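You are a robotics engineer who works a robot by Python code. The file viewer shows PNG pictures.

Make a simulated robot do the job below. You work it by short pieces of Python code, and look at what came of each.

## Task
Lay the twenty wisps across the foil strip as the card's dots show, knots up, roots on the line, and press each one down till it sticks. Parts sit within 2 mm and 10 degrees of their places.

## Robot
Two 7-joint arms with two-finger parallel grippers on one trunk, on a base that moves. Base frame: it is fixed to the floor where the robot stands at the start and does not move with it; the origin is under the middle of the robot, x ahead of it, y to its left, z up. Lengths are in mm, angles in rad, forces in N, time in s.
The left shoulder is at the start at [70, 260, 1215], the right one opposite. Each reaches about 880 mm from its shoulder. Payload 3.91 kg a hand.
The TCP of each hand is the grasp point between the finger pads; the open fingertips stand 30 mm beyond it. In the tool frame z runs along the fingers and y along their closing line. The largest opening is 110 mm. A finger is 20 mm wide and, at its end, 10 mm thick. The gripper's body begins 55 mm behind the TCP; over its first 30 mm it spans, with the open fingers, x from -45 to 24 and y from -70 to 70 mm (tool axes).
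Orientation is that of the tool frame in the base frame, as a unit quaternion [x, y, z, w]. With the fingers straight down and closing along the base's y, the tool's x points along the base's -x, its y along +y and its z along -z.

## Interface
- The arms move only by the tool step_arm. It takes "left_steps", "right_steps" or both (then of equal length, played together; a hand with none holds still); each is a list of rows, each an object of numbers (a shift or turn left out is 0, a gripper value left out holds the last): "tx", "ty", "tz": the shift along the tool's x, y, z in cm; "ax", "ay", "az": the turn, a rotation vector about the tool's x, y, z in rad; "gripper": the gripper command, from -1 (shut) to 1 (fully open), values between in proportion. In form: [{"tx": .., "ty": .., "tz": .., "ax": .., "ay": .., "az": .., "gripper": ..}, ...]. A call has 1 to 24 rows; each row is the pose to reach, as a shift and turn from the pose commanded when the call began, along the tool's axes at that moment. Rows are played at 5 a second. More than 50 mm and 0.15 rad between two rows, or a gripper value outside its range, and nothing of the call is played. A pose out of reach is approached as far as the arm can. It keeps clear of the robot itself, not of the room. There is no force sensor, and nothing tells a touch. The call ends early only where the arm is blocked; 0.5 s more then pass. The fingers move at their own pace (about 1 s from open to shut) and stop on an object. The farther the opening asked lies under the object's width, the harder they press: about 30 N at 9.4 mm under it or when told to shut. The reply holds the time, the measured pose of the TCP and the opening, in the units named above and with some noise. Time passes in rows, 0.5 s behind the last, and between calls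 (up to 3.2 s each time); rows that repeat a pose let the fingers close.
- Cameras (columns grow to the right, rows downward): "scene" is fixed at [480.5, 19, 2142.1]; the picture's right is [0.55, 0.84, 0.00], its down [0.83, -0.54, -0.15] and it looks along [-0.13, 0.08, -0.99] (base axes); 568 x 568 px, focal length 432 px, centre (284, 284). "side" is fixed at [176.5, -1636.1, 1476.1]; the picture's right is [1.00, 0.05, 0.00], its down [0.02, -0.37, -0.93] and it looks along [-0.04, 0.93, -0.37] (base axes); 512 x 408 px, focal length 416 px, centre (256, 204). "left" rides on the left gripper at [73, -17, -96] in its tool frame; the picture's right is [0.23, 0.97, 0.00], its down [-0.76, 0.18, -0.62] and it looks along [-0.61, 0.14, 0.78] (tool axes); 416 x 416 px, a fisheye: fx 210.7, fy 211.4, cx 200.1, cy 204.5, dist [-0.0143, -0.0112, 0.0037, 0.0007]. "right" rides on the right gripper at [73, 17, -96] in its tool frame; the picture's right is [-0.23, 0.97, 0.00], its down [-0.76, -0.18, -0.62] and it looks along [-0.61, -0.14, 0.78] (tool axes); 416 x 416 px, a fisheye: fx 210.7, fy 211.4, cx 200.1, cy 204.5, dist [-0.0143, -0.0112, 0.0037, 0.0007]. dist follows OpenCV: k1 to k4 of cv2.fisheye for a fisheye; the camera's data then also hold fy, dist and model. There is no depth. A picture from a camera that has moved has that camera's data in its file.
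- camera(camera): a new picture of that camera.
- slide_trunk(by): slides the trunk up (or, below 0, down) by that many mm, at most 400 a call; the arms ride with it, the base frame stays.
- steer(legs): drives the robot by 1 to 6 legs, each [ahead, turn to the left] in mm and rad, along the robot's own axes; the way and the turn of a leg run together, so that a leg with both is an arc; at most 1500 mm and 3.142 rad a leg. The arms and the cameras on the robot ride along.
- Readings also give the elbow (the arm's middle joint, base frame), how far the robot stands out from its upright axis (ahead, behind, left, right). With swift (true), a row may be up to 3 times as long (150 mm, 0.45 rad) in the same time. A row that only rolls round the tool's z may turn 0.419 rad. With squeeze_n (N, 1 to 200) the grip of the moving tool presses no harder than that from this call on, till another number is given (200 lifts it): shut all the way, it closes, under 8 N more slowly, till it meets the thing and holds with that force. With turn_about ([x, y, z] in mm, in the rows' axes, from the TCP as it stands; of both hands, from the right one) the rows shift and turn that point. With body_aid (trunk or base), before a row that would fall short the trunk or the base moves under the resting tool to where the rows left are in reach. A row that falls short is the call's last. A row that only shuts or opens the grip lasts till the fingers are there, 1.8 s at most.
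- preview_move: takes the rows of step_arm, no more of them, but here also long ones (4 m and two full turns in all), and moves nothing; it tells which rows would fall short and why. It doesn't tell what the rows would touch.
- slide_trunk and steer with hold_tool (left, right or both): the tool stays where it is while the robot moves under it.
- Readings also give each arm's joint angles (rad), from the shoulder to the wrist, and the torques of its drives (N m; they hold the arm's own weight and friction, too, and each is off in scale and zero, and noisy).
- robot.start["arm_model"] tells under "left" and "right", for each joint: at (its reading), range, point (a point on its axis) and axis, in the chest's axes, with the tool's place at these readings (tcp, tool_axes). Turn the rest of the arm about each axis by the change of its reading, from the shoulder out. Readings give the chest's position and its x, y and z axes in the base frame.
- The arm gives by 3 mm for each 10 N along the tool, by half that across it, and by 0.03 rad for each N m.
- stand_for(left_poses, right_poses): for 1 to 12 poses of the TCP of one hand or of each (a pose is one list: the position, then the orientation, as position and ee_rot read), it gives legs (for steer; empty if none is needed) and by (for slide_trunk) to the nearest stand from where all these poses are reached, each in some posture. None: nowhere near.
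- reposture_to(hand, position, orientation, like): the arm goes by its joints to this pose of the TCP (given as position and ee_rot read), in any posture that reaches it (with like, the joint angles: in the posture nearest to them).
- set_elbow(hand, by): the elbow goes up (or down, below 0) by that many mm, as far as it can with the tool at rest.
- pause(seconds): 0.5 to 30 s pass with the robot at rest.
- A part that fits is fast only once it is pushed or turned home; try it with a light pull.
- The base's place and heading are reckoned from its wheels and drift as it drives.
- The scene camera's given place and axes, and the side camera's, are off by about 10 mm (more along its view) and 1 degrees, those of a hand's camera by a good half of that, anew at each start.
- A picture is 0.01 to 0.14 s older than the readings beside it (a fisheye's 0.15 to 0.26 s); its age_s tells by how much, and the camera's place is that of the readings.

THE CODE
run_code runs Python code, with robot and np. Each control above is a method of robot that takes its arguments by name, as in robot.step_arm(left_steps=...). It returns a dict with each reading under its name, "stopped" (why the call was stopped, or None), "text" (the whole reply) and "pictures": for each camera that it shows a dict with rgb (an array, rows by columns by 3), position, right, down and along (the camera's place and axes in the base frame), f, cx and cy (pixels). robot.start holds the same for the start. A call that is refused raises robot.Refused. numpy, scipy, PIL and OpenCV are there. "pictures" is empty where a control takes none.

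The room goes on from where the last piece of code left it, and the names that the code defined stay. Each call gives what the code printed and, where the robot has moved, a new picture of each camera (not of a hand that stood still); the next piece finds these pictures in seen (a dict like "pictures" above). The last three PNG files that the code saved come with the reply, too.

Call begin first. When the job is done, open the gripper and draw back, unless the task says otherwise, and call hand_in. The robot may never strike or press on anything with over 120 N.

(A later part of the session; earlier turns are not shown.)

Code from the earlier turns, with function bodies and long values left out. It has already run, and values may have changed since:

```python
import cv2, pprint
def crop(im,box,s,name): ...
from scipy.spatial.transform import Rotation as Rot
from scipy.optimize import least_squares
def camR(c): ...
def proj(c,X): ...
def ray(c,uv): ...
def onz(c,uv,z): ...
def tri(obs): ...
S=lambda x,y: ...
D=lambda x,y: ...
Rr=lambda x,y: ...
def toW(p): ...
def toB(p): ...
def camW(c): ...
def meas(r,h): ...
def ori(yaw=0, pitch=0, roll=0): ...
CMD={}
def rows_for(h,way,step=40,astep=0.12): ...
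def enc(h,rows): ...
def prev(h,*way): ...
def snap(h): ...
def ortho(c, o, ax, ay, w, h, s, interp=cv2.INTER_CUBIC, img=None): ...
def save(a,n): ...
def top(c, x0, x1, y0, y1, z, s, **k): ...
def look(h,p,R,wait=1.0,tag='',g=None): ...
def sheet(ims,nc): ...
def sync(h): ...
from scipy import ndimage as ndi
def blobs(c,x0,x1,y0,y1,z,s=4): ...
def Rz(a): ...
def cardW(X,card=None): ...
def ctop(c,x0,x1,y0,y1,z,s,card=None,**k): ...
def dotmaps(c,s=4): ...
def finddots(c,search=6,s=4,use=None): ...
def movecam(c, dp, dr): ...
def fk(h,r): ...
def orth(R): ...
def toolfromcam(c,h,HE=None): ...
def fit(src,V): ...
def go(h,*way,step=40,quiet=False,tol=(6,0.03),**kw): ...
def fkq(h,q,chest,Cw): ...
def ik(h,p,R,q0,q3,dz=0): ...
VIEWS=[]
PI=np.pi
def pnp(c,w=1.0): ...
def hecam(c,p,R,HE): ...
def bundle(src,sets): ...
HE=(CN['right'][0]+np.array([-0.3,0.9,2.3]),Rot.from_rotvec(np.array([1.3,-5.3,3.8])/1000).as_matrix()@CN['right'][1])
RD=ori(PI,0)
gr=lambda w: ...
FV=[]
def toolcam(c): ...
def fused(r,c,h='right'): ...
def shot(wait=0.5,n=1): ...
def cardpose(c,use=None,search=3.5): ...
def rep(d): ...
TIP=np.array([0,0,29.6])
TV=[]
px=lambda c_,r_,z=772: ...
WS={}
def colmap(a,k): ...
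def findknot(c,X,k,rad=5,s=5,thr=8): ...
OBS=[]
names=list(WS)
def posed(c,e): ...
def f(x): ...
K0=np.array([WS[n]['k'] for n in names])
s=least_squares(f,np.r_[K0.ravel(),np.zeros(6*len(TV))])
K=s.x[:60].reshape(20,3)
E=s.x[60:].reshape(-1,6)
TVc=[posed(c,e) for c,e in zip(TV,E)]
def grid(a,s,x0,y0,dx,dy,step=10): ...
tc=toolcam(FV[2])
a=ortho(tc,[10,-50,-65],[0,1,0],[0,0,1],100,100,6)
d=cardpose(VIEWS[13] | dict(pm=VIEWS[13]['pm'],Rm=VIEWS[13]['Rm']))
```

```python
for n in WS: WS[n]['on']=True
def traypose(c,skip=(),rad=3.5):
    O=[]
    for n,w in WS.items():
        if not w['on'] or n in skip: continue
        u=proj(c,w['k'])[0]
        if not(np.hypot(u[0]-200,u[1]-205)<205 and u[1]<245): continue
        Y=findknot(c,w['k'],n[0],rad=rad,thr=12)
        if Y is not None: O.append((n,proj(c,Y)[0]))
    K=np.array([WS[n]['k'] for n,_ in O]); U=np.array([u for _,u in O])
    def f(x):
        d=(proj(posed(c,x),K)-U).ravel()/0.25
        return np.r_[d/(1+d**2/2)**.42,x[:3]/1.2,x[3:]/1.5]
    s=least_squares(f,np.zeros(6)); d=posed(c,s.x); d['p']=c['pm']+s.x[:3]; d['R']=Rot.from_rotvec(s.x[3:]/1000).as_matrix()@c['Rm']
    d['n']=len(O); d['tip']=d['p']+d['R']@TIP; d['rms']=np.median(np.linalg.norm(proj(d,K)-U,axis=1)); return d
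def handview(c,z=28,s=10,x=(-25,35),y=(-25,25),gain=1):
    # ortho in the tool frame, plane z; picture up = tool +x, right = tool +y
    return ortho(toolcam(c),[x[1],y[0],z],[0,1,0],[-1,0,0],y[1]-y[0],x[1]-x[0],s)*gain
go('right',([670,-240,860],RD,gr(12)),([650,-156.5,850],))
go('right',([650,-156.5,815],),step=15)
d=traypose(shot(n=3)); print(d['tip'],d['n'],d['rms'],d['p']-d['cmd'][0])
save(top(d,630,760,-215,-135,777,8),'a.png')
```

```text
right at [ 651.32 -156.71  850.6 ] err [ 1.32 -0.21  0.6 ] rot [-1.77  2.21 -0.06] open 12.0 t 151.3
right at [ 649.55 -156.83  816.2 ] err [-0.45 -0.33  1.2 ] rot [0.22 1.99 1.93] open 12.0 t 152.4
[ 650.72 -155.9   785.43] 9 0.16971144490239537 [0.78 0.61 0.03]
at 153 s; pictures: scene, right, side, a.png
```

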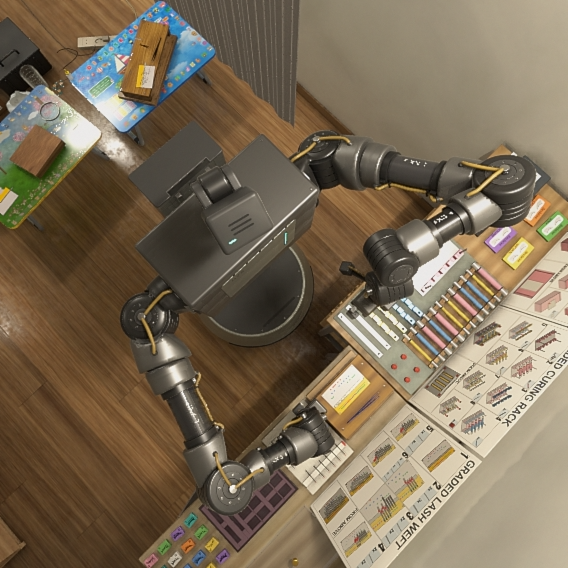

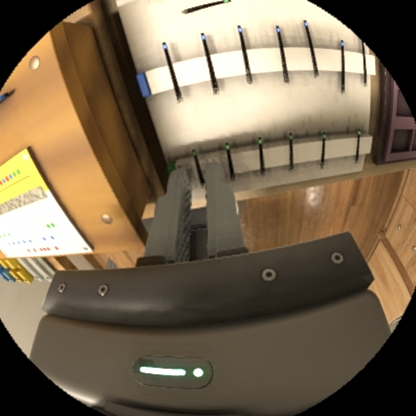

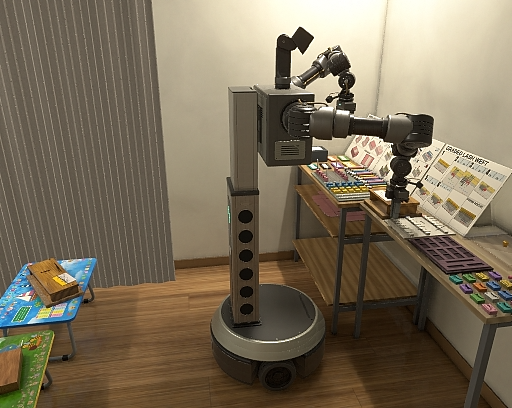

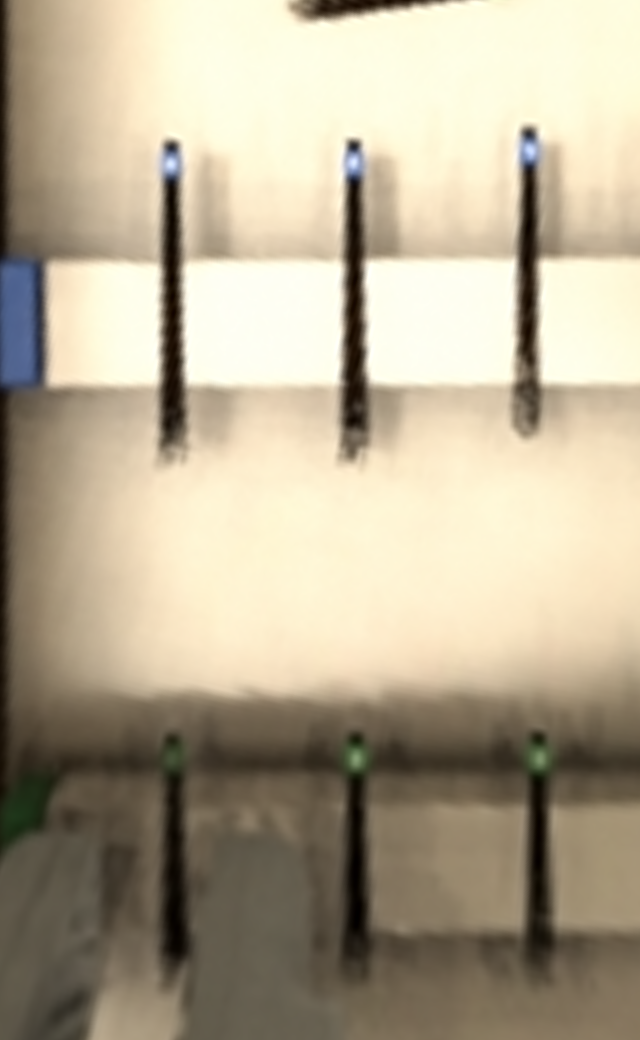

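```python
for z in(809,807,806,805,804,803,802):
    go('right',([650,-156.8,z],),quiet=True,step=4)
    d=traypose(shot(n=2)); print(z,'tip',d['tip'],d['n'],'%.2f'%d['rms'],d['p']-d['cmd'][0],d['pm'][2],d['r']['right_joint torques'][:3])
    if d['p'][2]-z>1.8: break
save(handview(d,z=28,gain=1.5),'a.png')
```

```text
809 tip [ 650.36 -156.63  779.25] 9 0.21 [ 0.42  0.19 -0.15] 809.5999999999999 [20.69, 0.11, 7.18]
807 tip [ 650.46 -156.63  778.21] 9 0.30 [0.5  0.19 0.81] 807.1999999999999 [21.06, -0.45, 6.22]
806 tip [ 650.53 -156.33  778.  ] 8 0.14 [0.51 0.5  1.6 ] 807.0999999999999 [18.06, -1.42, 6.64]
805 tip [ 650.49 -156.24  778.07] 9 0.17 [0.43 0.61 2.67] 807.0999999999999 [17.26, -1.52, 6.43]
at 157 s; pictures: scene, right, side, a.png
```

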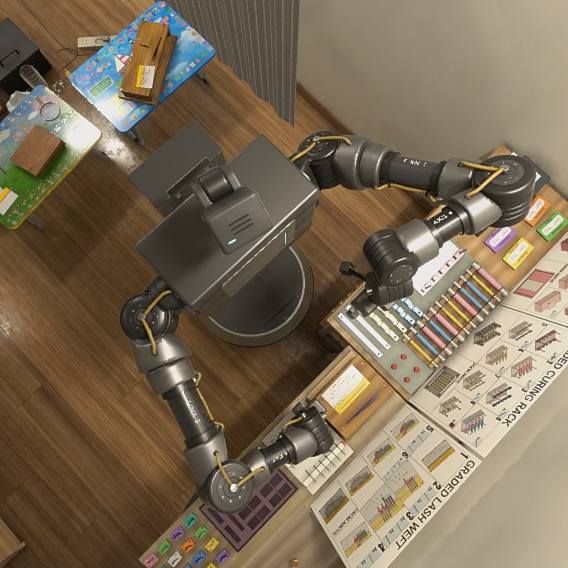

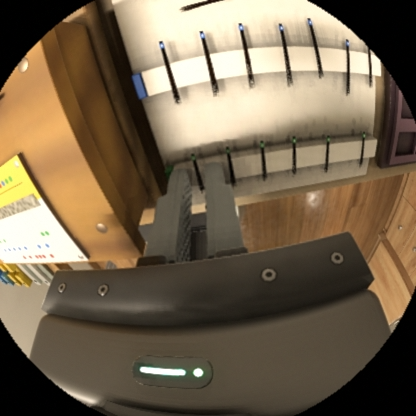

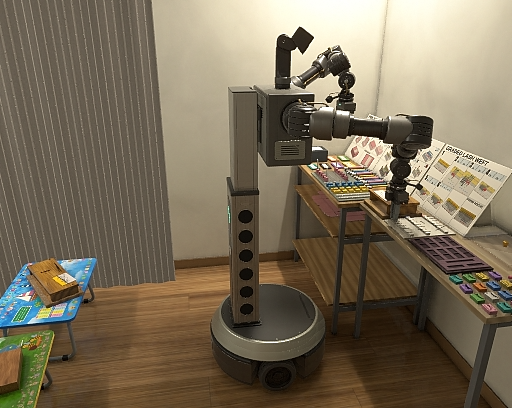

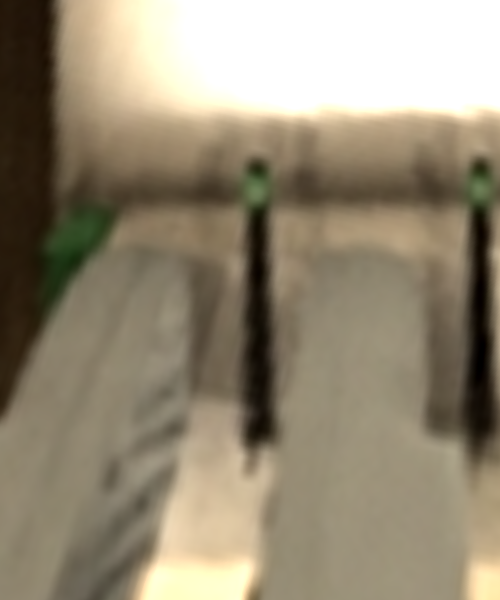

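```python
go('right',([650,-157.2,811],),quiet=True); go('right',(None,None,gr(7)))
for z in(808,806,805,804,803,802):
    go('right',([650,-157.2,z],),quiet=True,step=4)
    d=traypose(shot(n=2)); print(z,'tip',d['tip'],d['n'],'%.2f'%d['rms'],d['p']-d['cmd'][0],d['pm'][2],d['r']['right_joint torques'][:3])
    if d['p'][2]-z>1.5: break
save(handview(d,z=28,gain=1.5),'a.png')
```

```text
right at [ 651.53 -156.65  812.  ] err [1.53 0.55 1.  ] rot [0.   0.   1.93] open 5.9 t 158.3
808 tip [ 650.79 -155.73  778.51] 9 0.21 [0.82 1.47 0.11] 807.7999999999998 [21.05, 0.54, 6.15]
806 tip [ 650.97 -155.8   778.11] 9 0.22 [0.93 1.39 1.71] 807.2999999999998 [18.0, 0.51, 5.47]
at 160 s; pictures: scene, right, side, a.png
```

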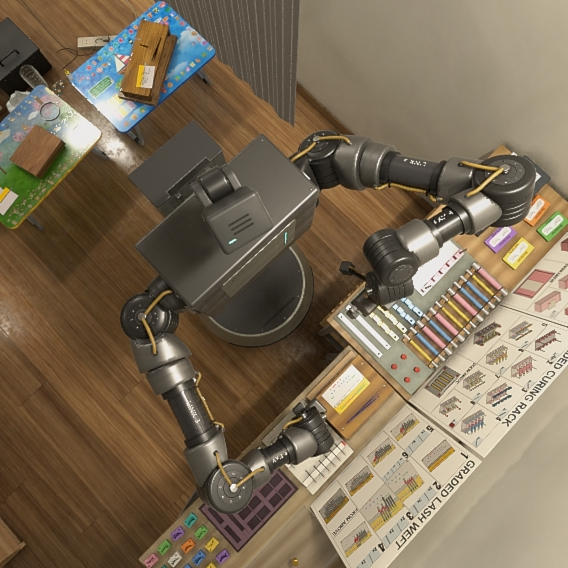

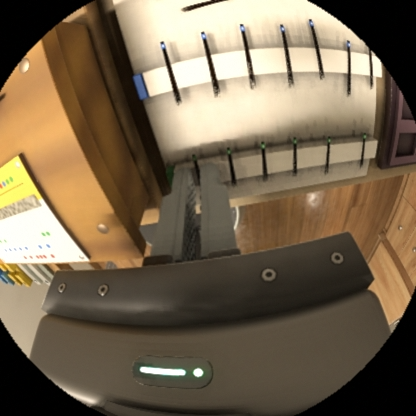

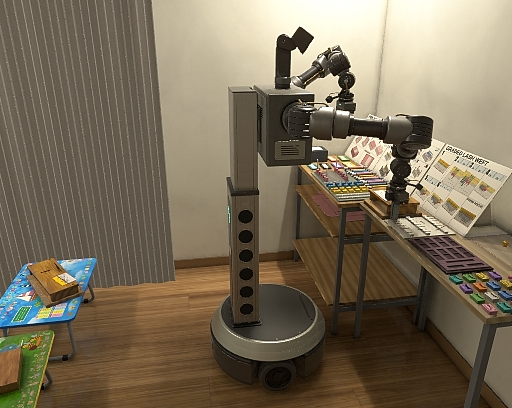

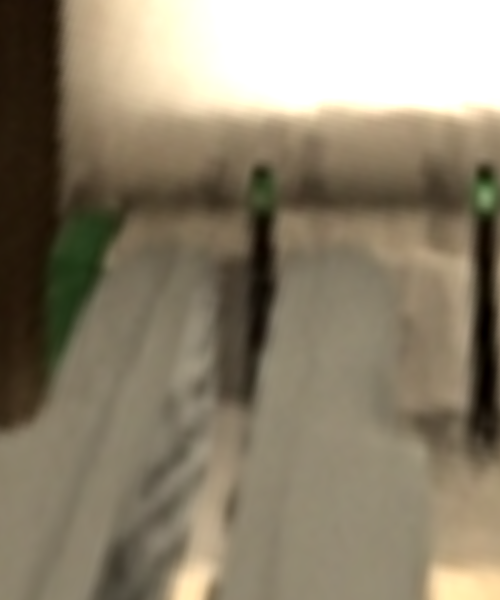

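```python
go('right',([650,-157.6,806.8],),quiet=True)
r=go('right',(None,None,-1.0),squeeze_n=10)
d0=traypose(shot(n=2),skip=['G0']); print(d0['tip'],d0['r']['right_opening'])
go('right',([650,-157.6,818],),step=4)
d=traypose(shot(n=3),skip=['G0']); print(d['tip'],d['r']['right_opening'])
save(sheet([handview(d0,z=28,gain=1.5),handview(d,z=28,gain=1.5)],2),'a.png')
```

```text
right at [ 650.11 -157.06  809.2 ] err [0.11 0.54 2.4 ] rot [ 3.76 -2.42 -0.06] open 0.2 t 161.2
[ 650.55 -156.75  779.05] 0.2
right at [ 650.24 -155.55  817.  ] err [ 0.24  2.05 -1.  ] rot [ 1.99 -0.22  1.93] open 0.2 t 162.7
[ 650.15 -156.06  787.62] 0.2
at 163 s; pictures: scene, right, side, a.png
```

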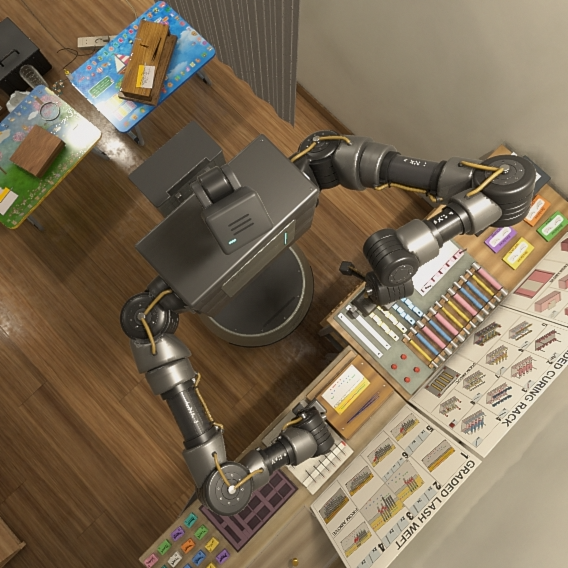

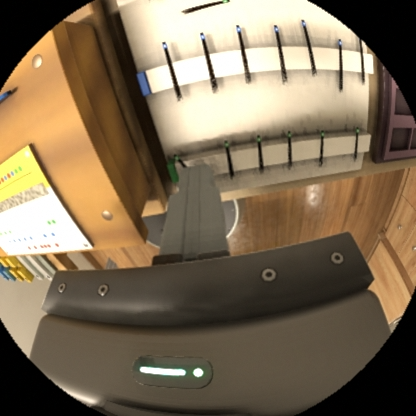

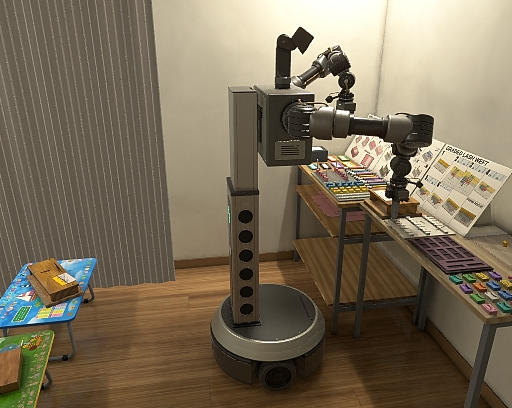

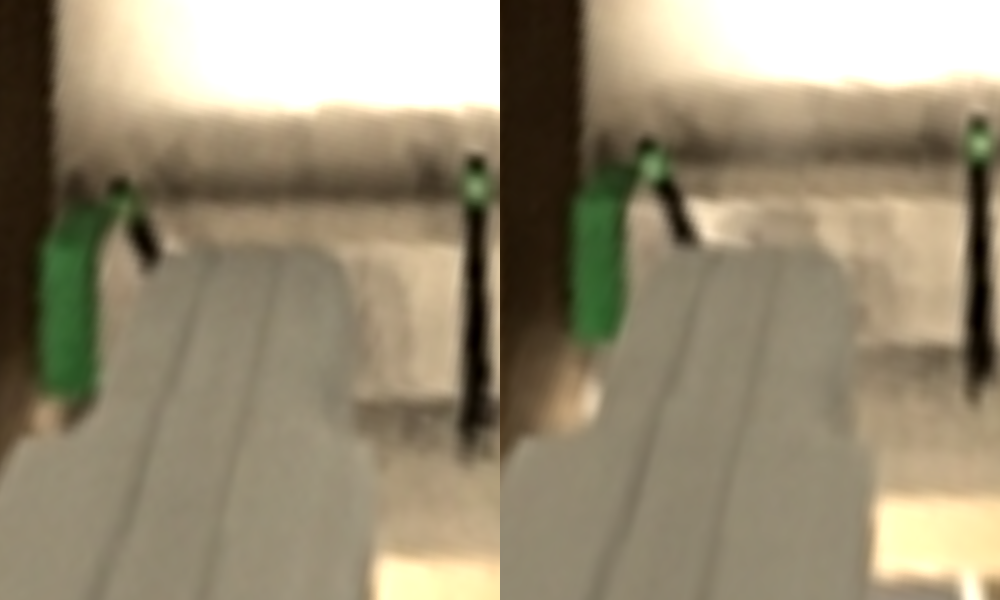

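```python
go('right',([650,-160,900],),([600,-100,1060],RD,gr(8)))
def lookR(dirxy,tilt=0):
    z=np.array([np.cos(dirxy)*np.cos(tilt),np.sin(dirxy)*np.cos(tilt),-np.sin(tilt)]); y=np.cross(z,[0,0,1.]); y/=np.linalg.norm(y); x=np.cross(y,z); return np.c_[x,y,z]
tgt=np.array([600,-100,1030.])
for a in(-0.8,-1.1,-1.4):
    RL=lookR(a,0.0); pL=tgt-RL@np.array([70,-10,30+40])
    print(a,pL); prev('left',([500,120,1000],RL),(pL,RL))
```

```text
right at [ 599.11 -101.17 1061.5 ] err [-0.89 -1.17  1.5 ] rot [-4.19 -1.55 -0.06] open 8.0 t 165.3
-0.8 [544.06 -56.75 960.  ]
left hand would fall short: row 4, 5, 6, 7, 8, 9 (row 4: joint 4 at its end (1 is at the shoulder); short by 17.0 mm and 0.349 rad; the last pose is in reach with the trunk moved by -50.0 mm; with body_aid the robot looks for a place from which the rows are in reach)
-1.1 [559.34 -42.15 960.  ]
left hand would fall short: row 5, 6 (row 5: joint 4 at its end (1 is at the shoulder); short by 10.0 mm and 0.209 rad; another posture of the arm reaches the last pose; with body_aid the robot looks for a place from which the rows are in reach)
-1.4 [578.25 -32.72 960.  ]
every row is in reach
at 165 s; pictures: scene, right, side
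```

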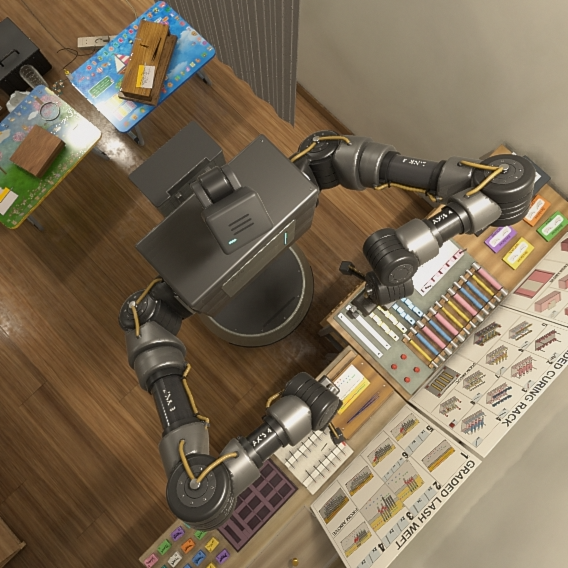

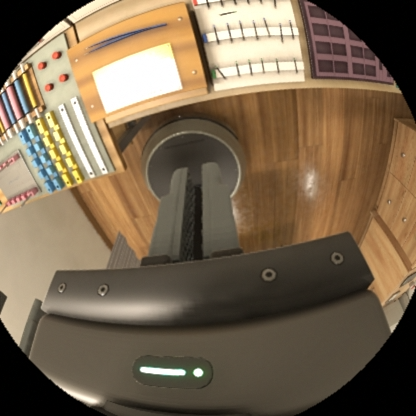

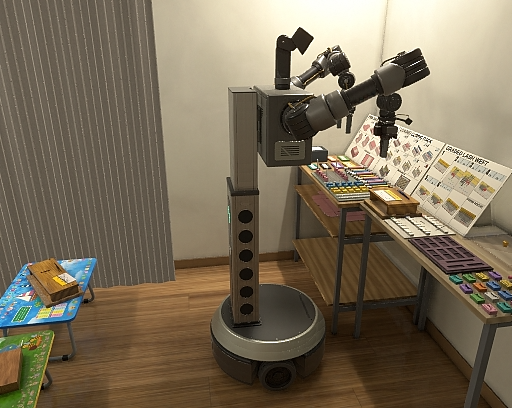

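```python
LHOME=(CMD['left'][0].copy(),CMD['left'][1].copy())
RL=lookR(-1.4,0.0); pL=tgt-RL@np.array([70,-10,70])
go('right',([600,-100,1060],ori(PI/2+0.17,0)))
r=go('left',([520,120,1000],RL),(pL,RL))
print(r['left_elbow'],r['left_joint angles'],r['right_position'])
```

```text
right at [ 600.    -99.94 1058.7 ] err [ 0.    0.06 -1.3 ] rot [-1.38  1.45 -4.25] open 8.0 t 168.1
left at [577.92 -32.85 963.9 ] err [-0.33 -0.14  3.9 ] rot [-0.05 -2.   -2.75] open 110.1 t 173.4
[376.7, 552.7, 980.1] [0.833, 0.552, -1.478, 2.032, 0.038, -0.047, -2.267] [607.1, 32.8, 1059.0]
at 173 s; pictures: scene, right, left, side
```

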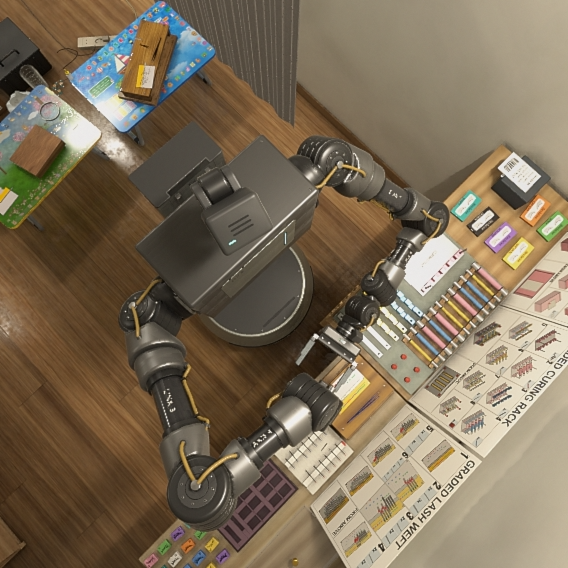

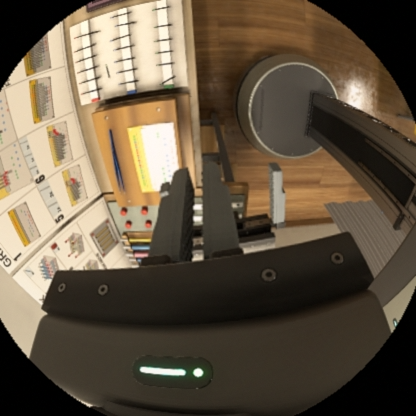

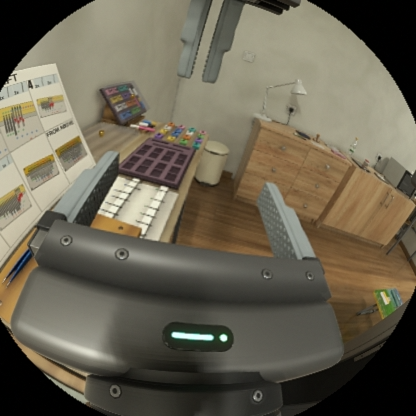

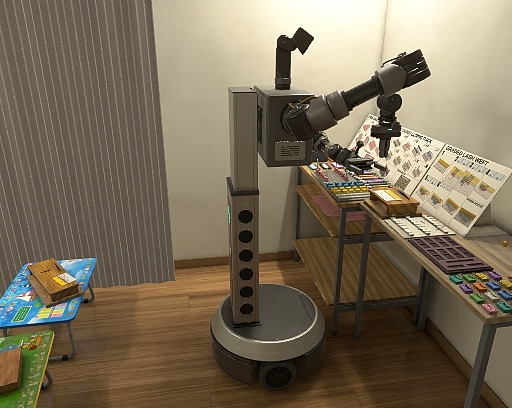

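```python
def lsnap(n=4):
    robot.pause(seconds=0.7); c=snap('left'); c['rgb']=np.mean([c['rgb']]+[snap('left')['rgb'] for i in range(n-1)],0).astype(np.float32); return c
pL=tgt-RL@np.array([76,-17,-30])
r=go('left',(pL,RL),step=20)
c1=lsnap(); p1,R1=meas(robot.pause(seconds=0.5),'right')
a=ortho(c1,p1+R1@[-10,20,10],-R1[:,1],R1[:,2],40,28,22)
save(grid(a*1.4,22,-20,10,1,1,step=5),'a.png')
go('right',([600,-100,1060],ori(PI+0.17,0)))
c2=lsnap(); p1,R1=meas(robot.pause(seconds=0.5),'right')
a=ortho(c2,p1+R1@[-20,-5,10],R1[:,0],R1[:,2],40,28,22)
save(grid(a*1.4,22,-20,10,1,1,step=5),'b.png')
```

```text
left at [ 588.26 -133.9   953.8 ] err [-0.08 -1.45 -0.2 ] rot [-0.   -0.   -0.78] open 110.1 t 175.2
right at [ 602.67  -99.91 1060.4 ] err [2.67 0.09 0.4 ] rot [-3.95  2.1  -1.95] open 8.0 t 179.6
at 181 s; pictures: scene, right, left, side, a.png, b.png
```

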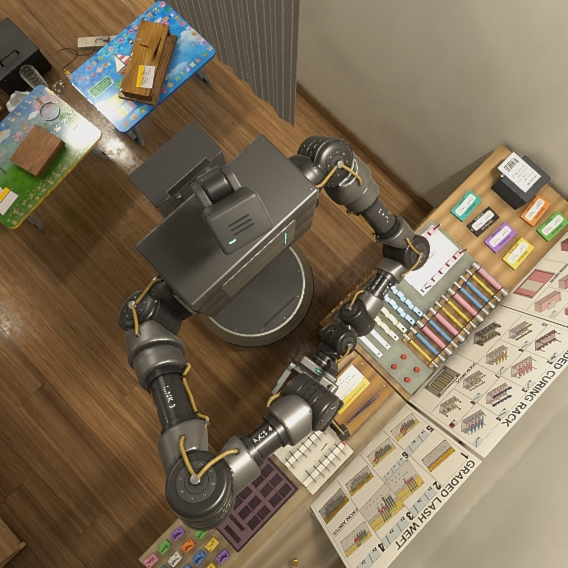

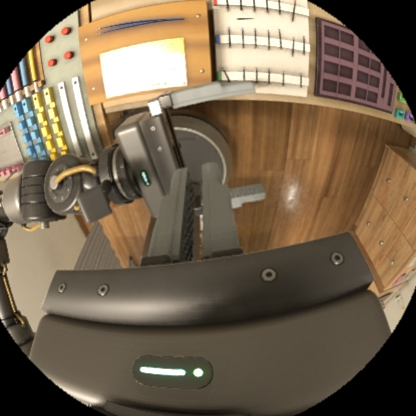

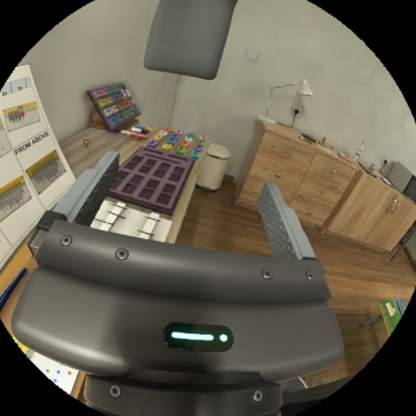

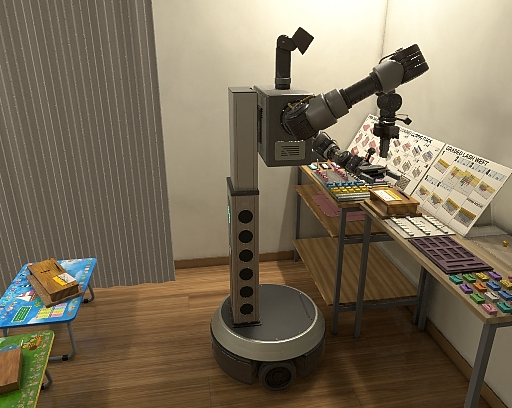

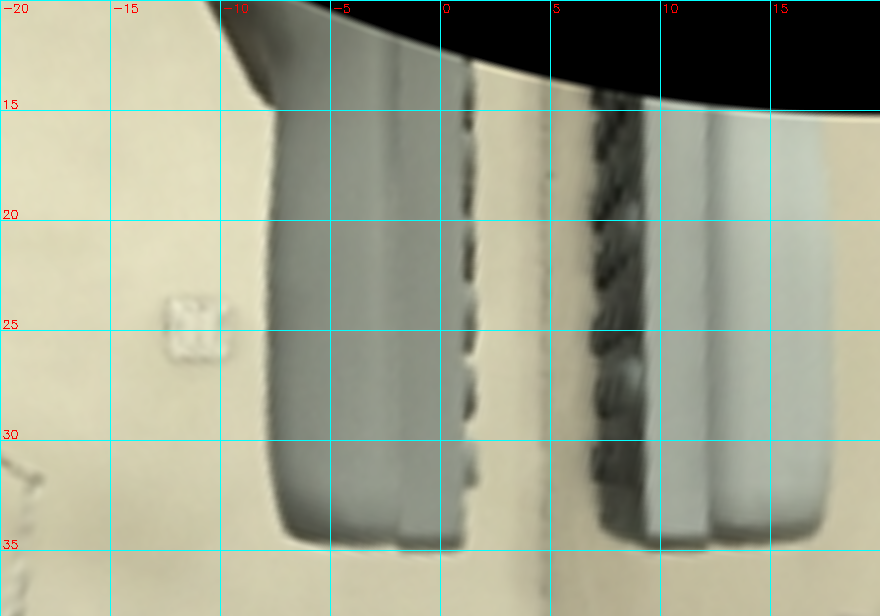

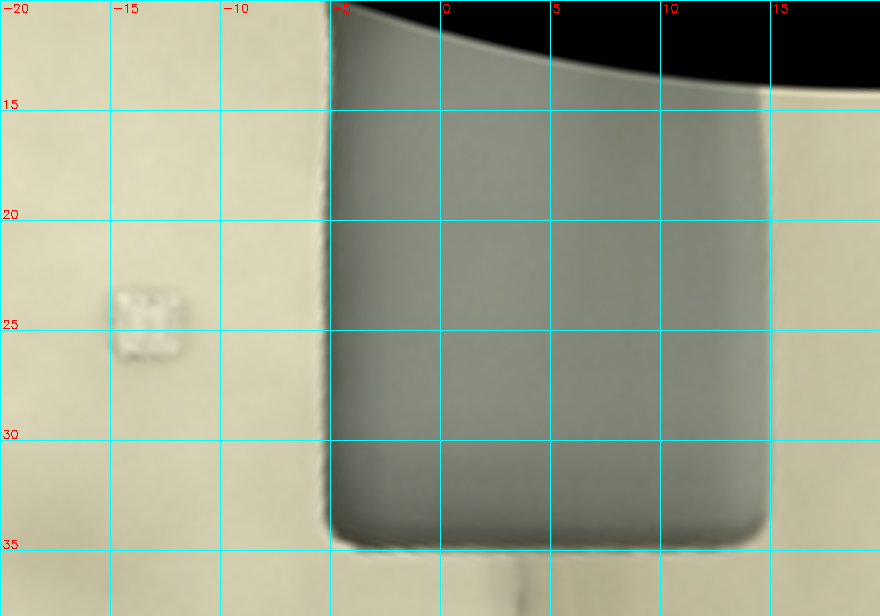

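```python
go('right',([600,-100,1060],ori(PI/2+0.17,0)),quiet=True)
def grip(w,rows=1,**kw):
    r=robot.step_arm(right_steps=[dict(gripper=float(gr(w)))]*rows,**kw); CMD['right'][2]=gr(w); return r
ims=[]
robot.step_arm(right_steps=[dict(gripper=gr(8))],squeeze_n=200)
for w in(2,8,2,8,1.5,8,1,8,1,7,0.5,6,2.5,6,2,1,0.3,8):
    t0=robot.pause(seconds=0.5)['time_s']; r=grip(w); r2=robot.pause(seconds=0.5)
    print(w,r['right_opening'],r2['right_opening'],round(r['time_s']-t0,1),end=' | ')
```

```text
2 0.2 0.2 0.6 | 8 8.1 8.1 0.6 | 2 0.0 0.0 0.5 | 8 7.9 7.9 0.6 | 1.5 0.2 0.2 0.6 | 8 8.2 8.2 0.7 | 1 0.0 0.0 0.6 | 8 7.9 7.9 0.6 | 1 0.0 0.0 1.0 | 7 8.4 8.4 0.9 | 0.5 0.0 0.0 0.5 | 6 6.0 6.0 0.8 | 2.5 3.0 1.8 1.1 | 6 6.1 6.1 0.5 | 2 0.1 0.1 0.5 | 1 0.1 0.1 0.3 | 0.3 0.1 0.1 0.4 | 8 8.1 8.1 0.7 |
at 214 s; pictures: scene, right, side
```

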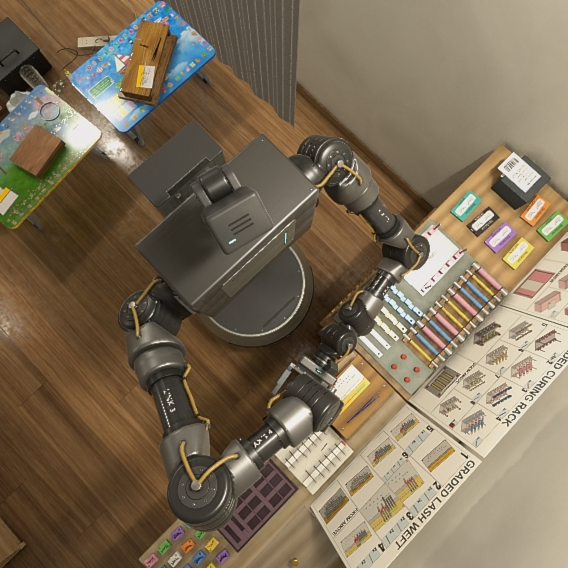

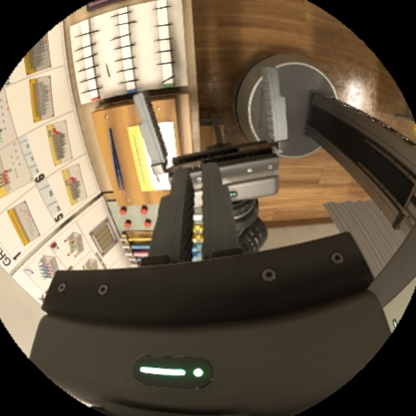

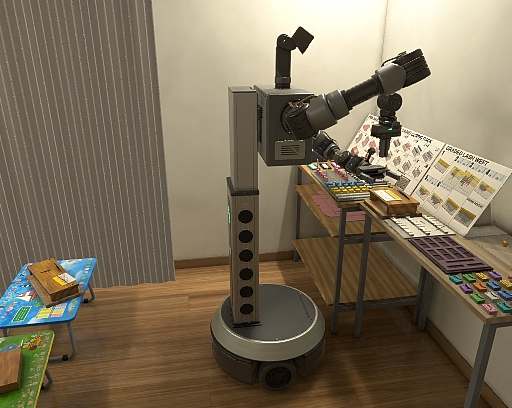

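```python
for w0,w in[(8,2.1),(8,2.25),(8,2.25),(8,2.5),(8,2.5),(8,3),(8,3),(8,4),(6,2.25),(6,2.25),(6,2.25),(12,2.25),(12,2.25),(5.5,2.25),(5.5,2.25)]:
    grip(w0); a=robot.pause(seconds=0.7); r=grip(w); o=[r['right_opening']]+[robot.pause(seconds=0.5)['right_opening'] for i in range(2)]
    print(w0,a['right_opening'],'->',w,o,round(r['time_s']-a['time_s'],1))
grip(8)
```

```text
8 8.1 -> 2.1 [0.0, 0.0, 0.0] 0.6
8 7.9 -> 2.25 [1.9, 1.9, 1.9] 1.0
8 8.0 -> 2.25 [2.2, 2.2, 2.2] 0.9
8 8.0 -> 2.5 [2.2, 2.2, 2.2] 0.8
8 7.9 -> 2.5 [2.0, 2.0, 2.0] 1.0
8 7.9 -> 3 [3.8, 3.8, 3.8] 1.0
8 7.2 -> 3 [3.0, 3.0, 3.0] 1.2
8 7.8 -> 4 [3.9, 3.9, 3.9] 1.0
6 6.2 -> 2.25 [3.1, 3.1, 3.1] 1.4
6 6.3 -> 2.25 [8.3, 10.7, 2.0] 0.7
6 6.8 -> 2.25 [2.6, 2.6, 2.6] 0.8
12 11.7 -> 2.25 [1.4, 1.4, 1.4] 0.6
12 12.1 -> 2.25 [2.9, 2.9, 2.9] 0.5
5.5 5.9 -> 2.25 [7.6, 2.8, 2.8] 0.7
5.5 5.9 -> 2.25 [8.0, 11.1, 2.0] 0.9
at 264 s; pictures: scene, side
```

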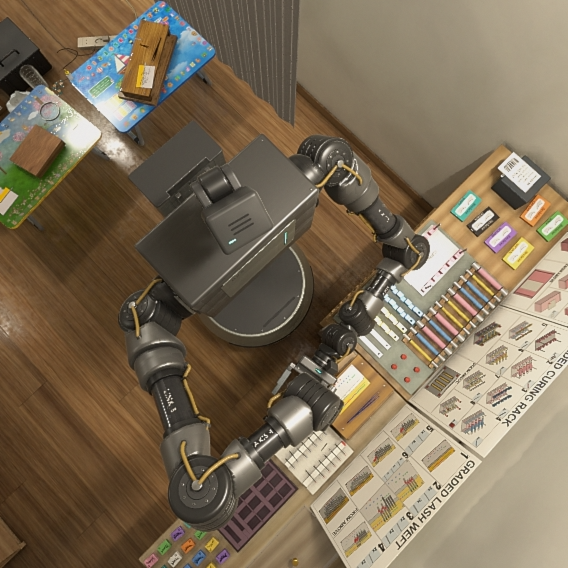

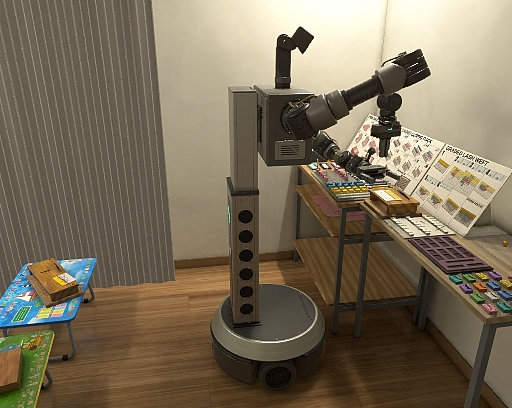

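```python
go('left',(tgt-RL@np.array([70,-10,70]),RL),([520,120,1000],RL),([520,200,1117],LHOME[1]))
Rv=ori(PI/2,1.05)
pv=np.array([715,-352,822.])-Rv@HE[0]; print(pv)
prev('right',([680,-240,960],ori(PI/2,0.3)),(pv+[0,0,60],Rv),(pv,Rv))
```

```text
left at [ 517.4   198.36 1117.5 ] err [-2.6  -1.64  0.5 ] rot [ 1.99 -0.23  0.  ] open 110.1 t 269.9
[ 732.9  -234.55  838.44]
every row is in reach
at 270 s; pictures: scene, left, side
```

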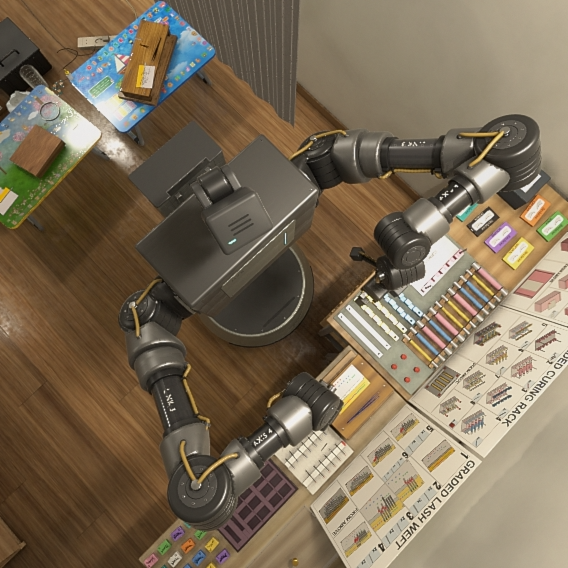

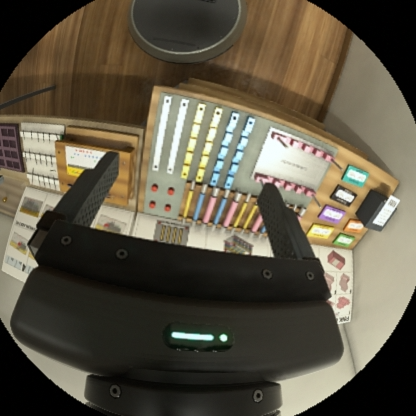

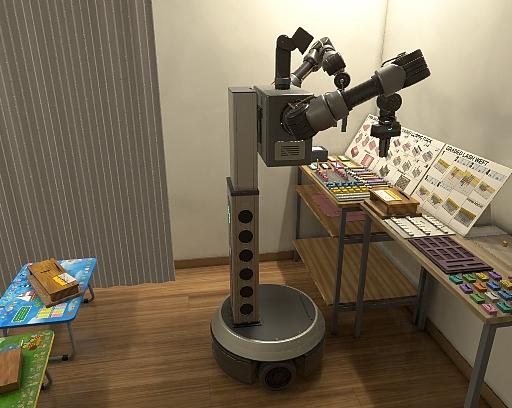

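```python
go('right',([680,-240,960],ori(PI/2,0.3)),(pv+[0,0,80],Rv))
r=go('right',(pv+[0,0,35],Rv),step=15); print(r['right_elbow'])
s=snap('side'); crop(s['rgb'],(360,150,480,270),8,'a.png')
```

```text
right at [ 733.99 -236.02  918.4 ] err [ 1.09 -1.47 -0.04] rot [ 3.79 -1.89  1.72] open 8.0 t 272.7
right at [ 734.   -235.51  871.3 ] err [ 1.1  -0.96 -2.14] rot [ 3.79 -1.89  1.72] open 8.0 t 273.9
[588.0, -367.5, 1136.9]
at 274 s; pictures: scene, right, side, a.png
```

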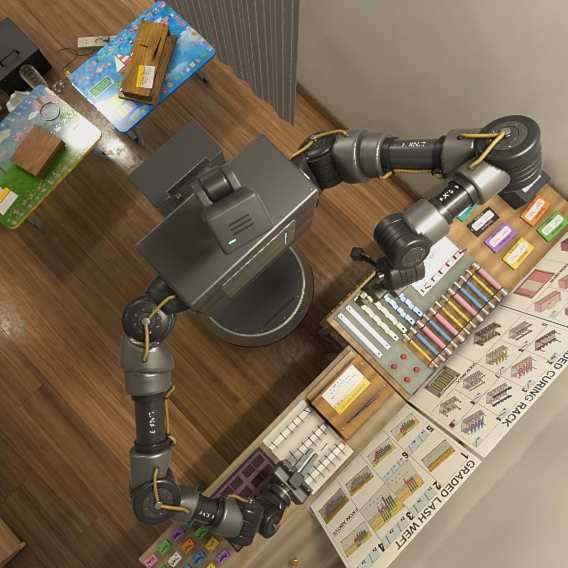

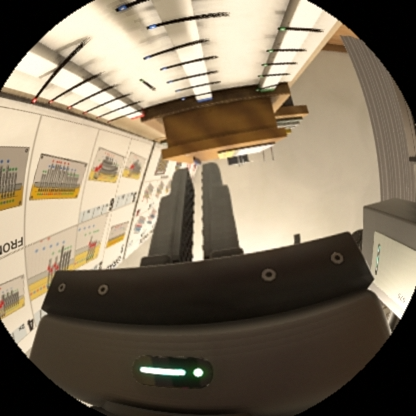

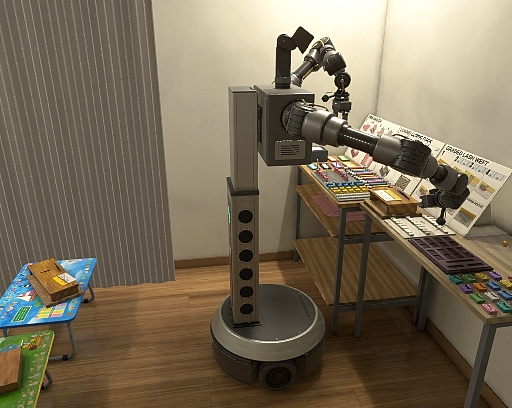

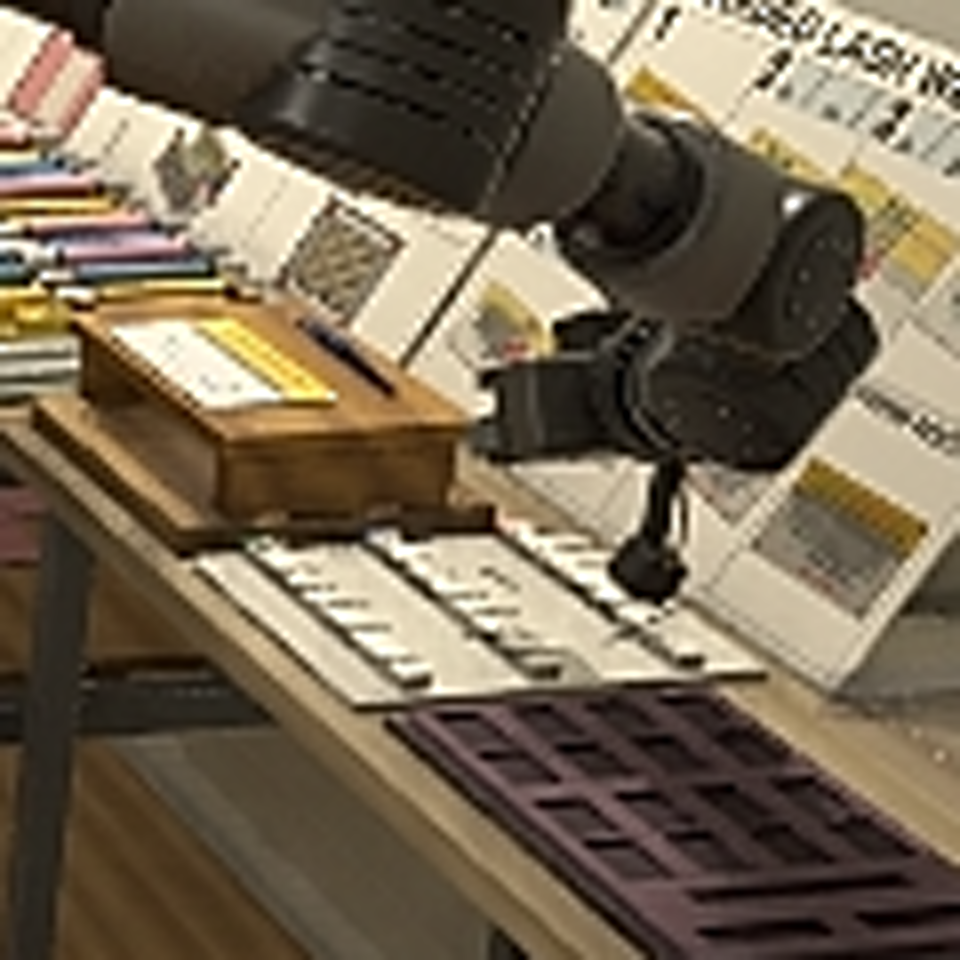

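```python
go('right',(pv+[5,0,-8],Rv),step=8)
c=shot(0.8,n=5); print(c['position'])
a=ortho(c,[750,-292.3,795],[-1,0,0],[0,0,-1],55,35,22)
save(grid(a,22,750,795,-1,-1,step=5),'a.png')
crop(np.clip(c['rgb'],0,255).astype(np.uint8),(40,10,330,150),4.5,'b.png')
SIDE1=c
```

```text
right at [ 735.38 -237.14  828.2 ] err [-2.52 -2.59 -2.24] rot [ 3.79 -1.89  1.72] open 8.0 t 275.5
[ 717.67 -354.38  811.62]
at 276 s; pictures: scene, right, side, a.png, b.png
```

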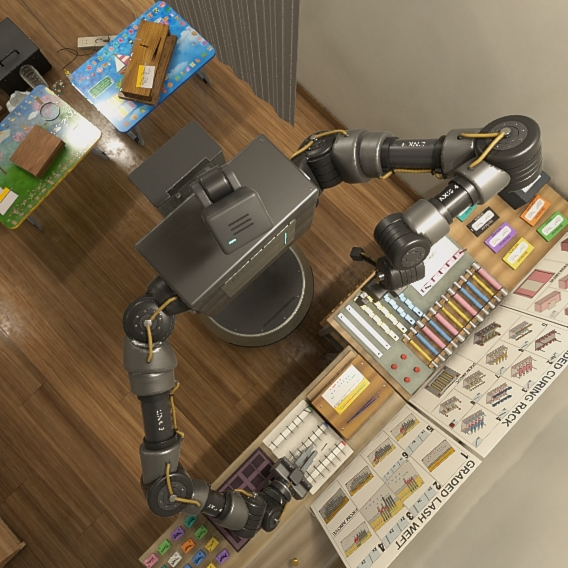

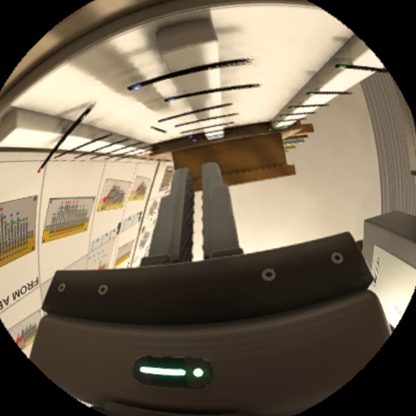

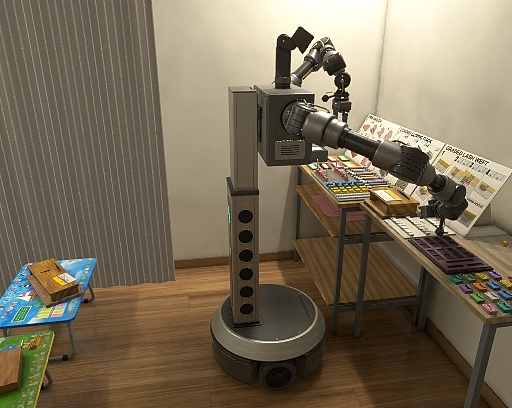

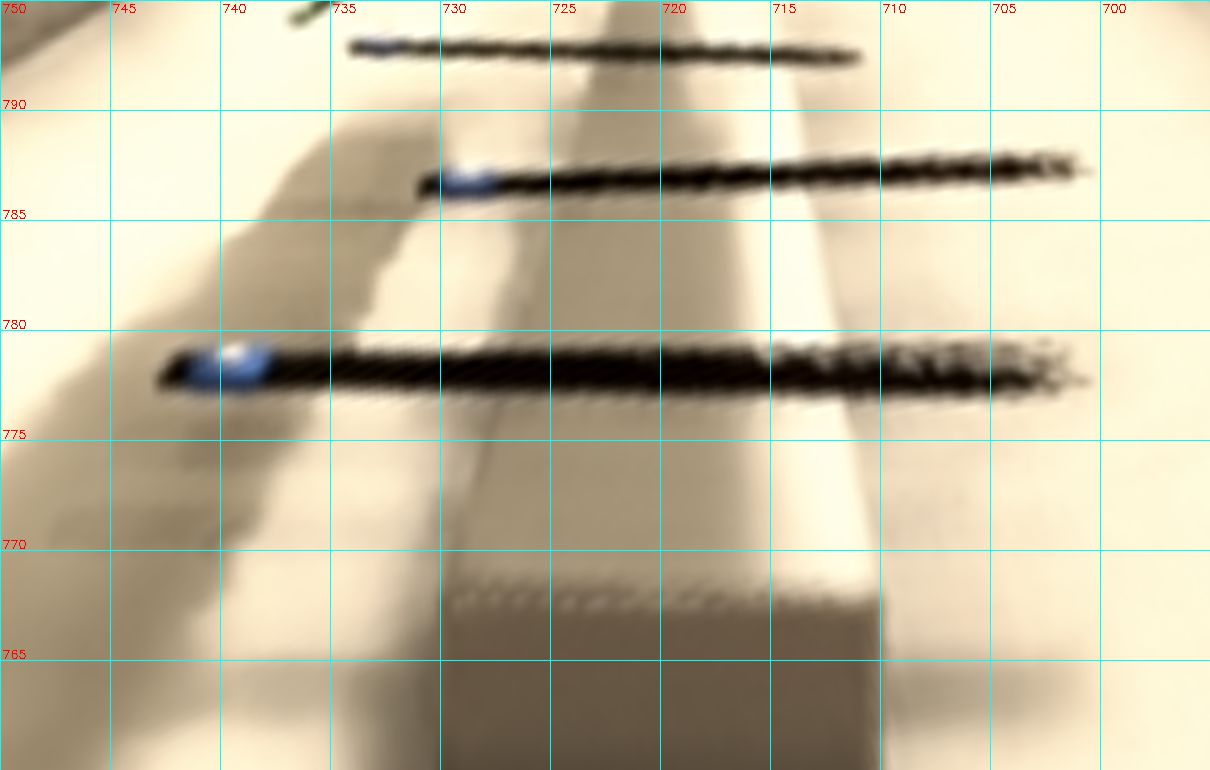

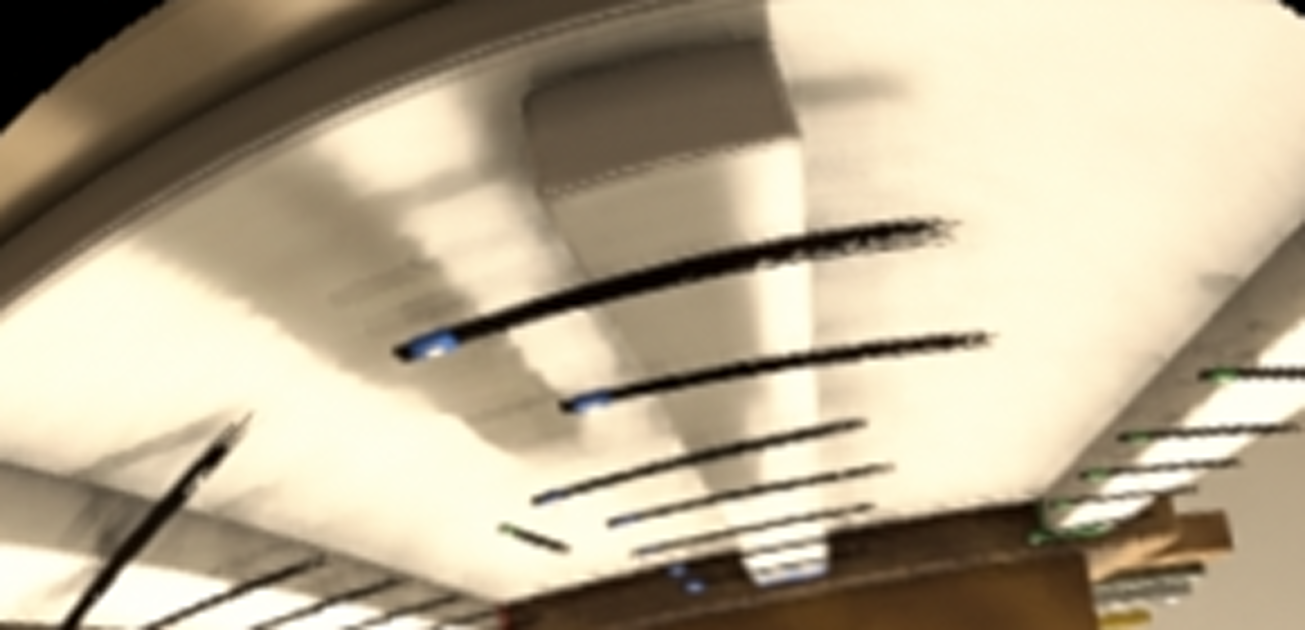

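```python
LEN={'G':30,'B':40,'R':50}
go('right',(pv+[0,0,100],Rv),step=25,quiet=True)
go('right',([680,-230,930],ori(PI/2,0.0)),([640,-190,900],RD,gr(30)),quiet=True)
go('right',([620,-175,830],RD),quiet=True)
d=traypose(shot(n=3),skip=['G0']); print(d['tip'],d['n'],d['rms'])
def wispfit(c,k,ang,L,col,z=None,s=8,half=4,rad=4,lo=4,hi=None):
    # k knot guess, ang direction from tip to root; returns knot and angle
    z=k[2] if z is None else z
    K=findknot(c,np.array([k[0],k[1],z]),col,rad=rad,thr=5)
    if K is None: return None
    hi=hi or L-7
    for it in range(3):
        u=np.array([np.cos(ang),np.sin(ang),0]); v=np.array([u[1],-u[0],0])
        a=ortho(c,K-u*lo-v*half,v,-u,2*half,hi-lo,s).astype(float).mean(2)
        bg=np.percentile(a,80,axis=1)[:,None]; mn=a.min(1)[:,None]; w=np.clip((bg*0.7+mn*0.3-a)/(bg+1),0,None)
        yy=(w*((np.arange(a.shape[1])+.5)/s-half)).sum(1)/(w.sum(1)+1e-9); xx=lo+(np.arange(a.shape[0])+.5)/s
        ok=(mn[:,0]<0.5*bg[:,0])
        if ok.sum()<10: return None
        co=least_squares(lambda q:q[0]*xx[ok]+q[1]-yy[ok],[0,0],loss='soft_l1',f_scale=0.15).x
        ang+=np.arctan(co[0])
    return K,ang,co[1],ok.mean()
res=wispfit(d,np.array([664,-144,778]),0.45,30,'G'); print(res)
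save(grid(top(d,625,685,-195,-125,778,12),12,-125,685,-1,-1),'a.png')
```

```text
[ 619.88 -172.45  800.73] 7 0.10362174290093394
(array([ 663.83, -143.62,  778.  ]), np.float64(0.421922636336379), np.float64(0.24761311886224271), np.float64(1.0))
at 284 s; pictures: scene, right, side, a.png
```

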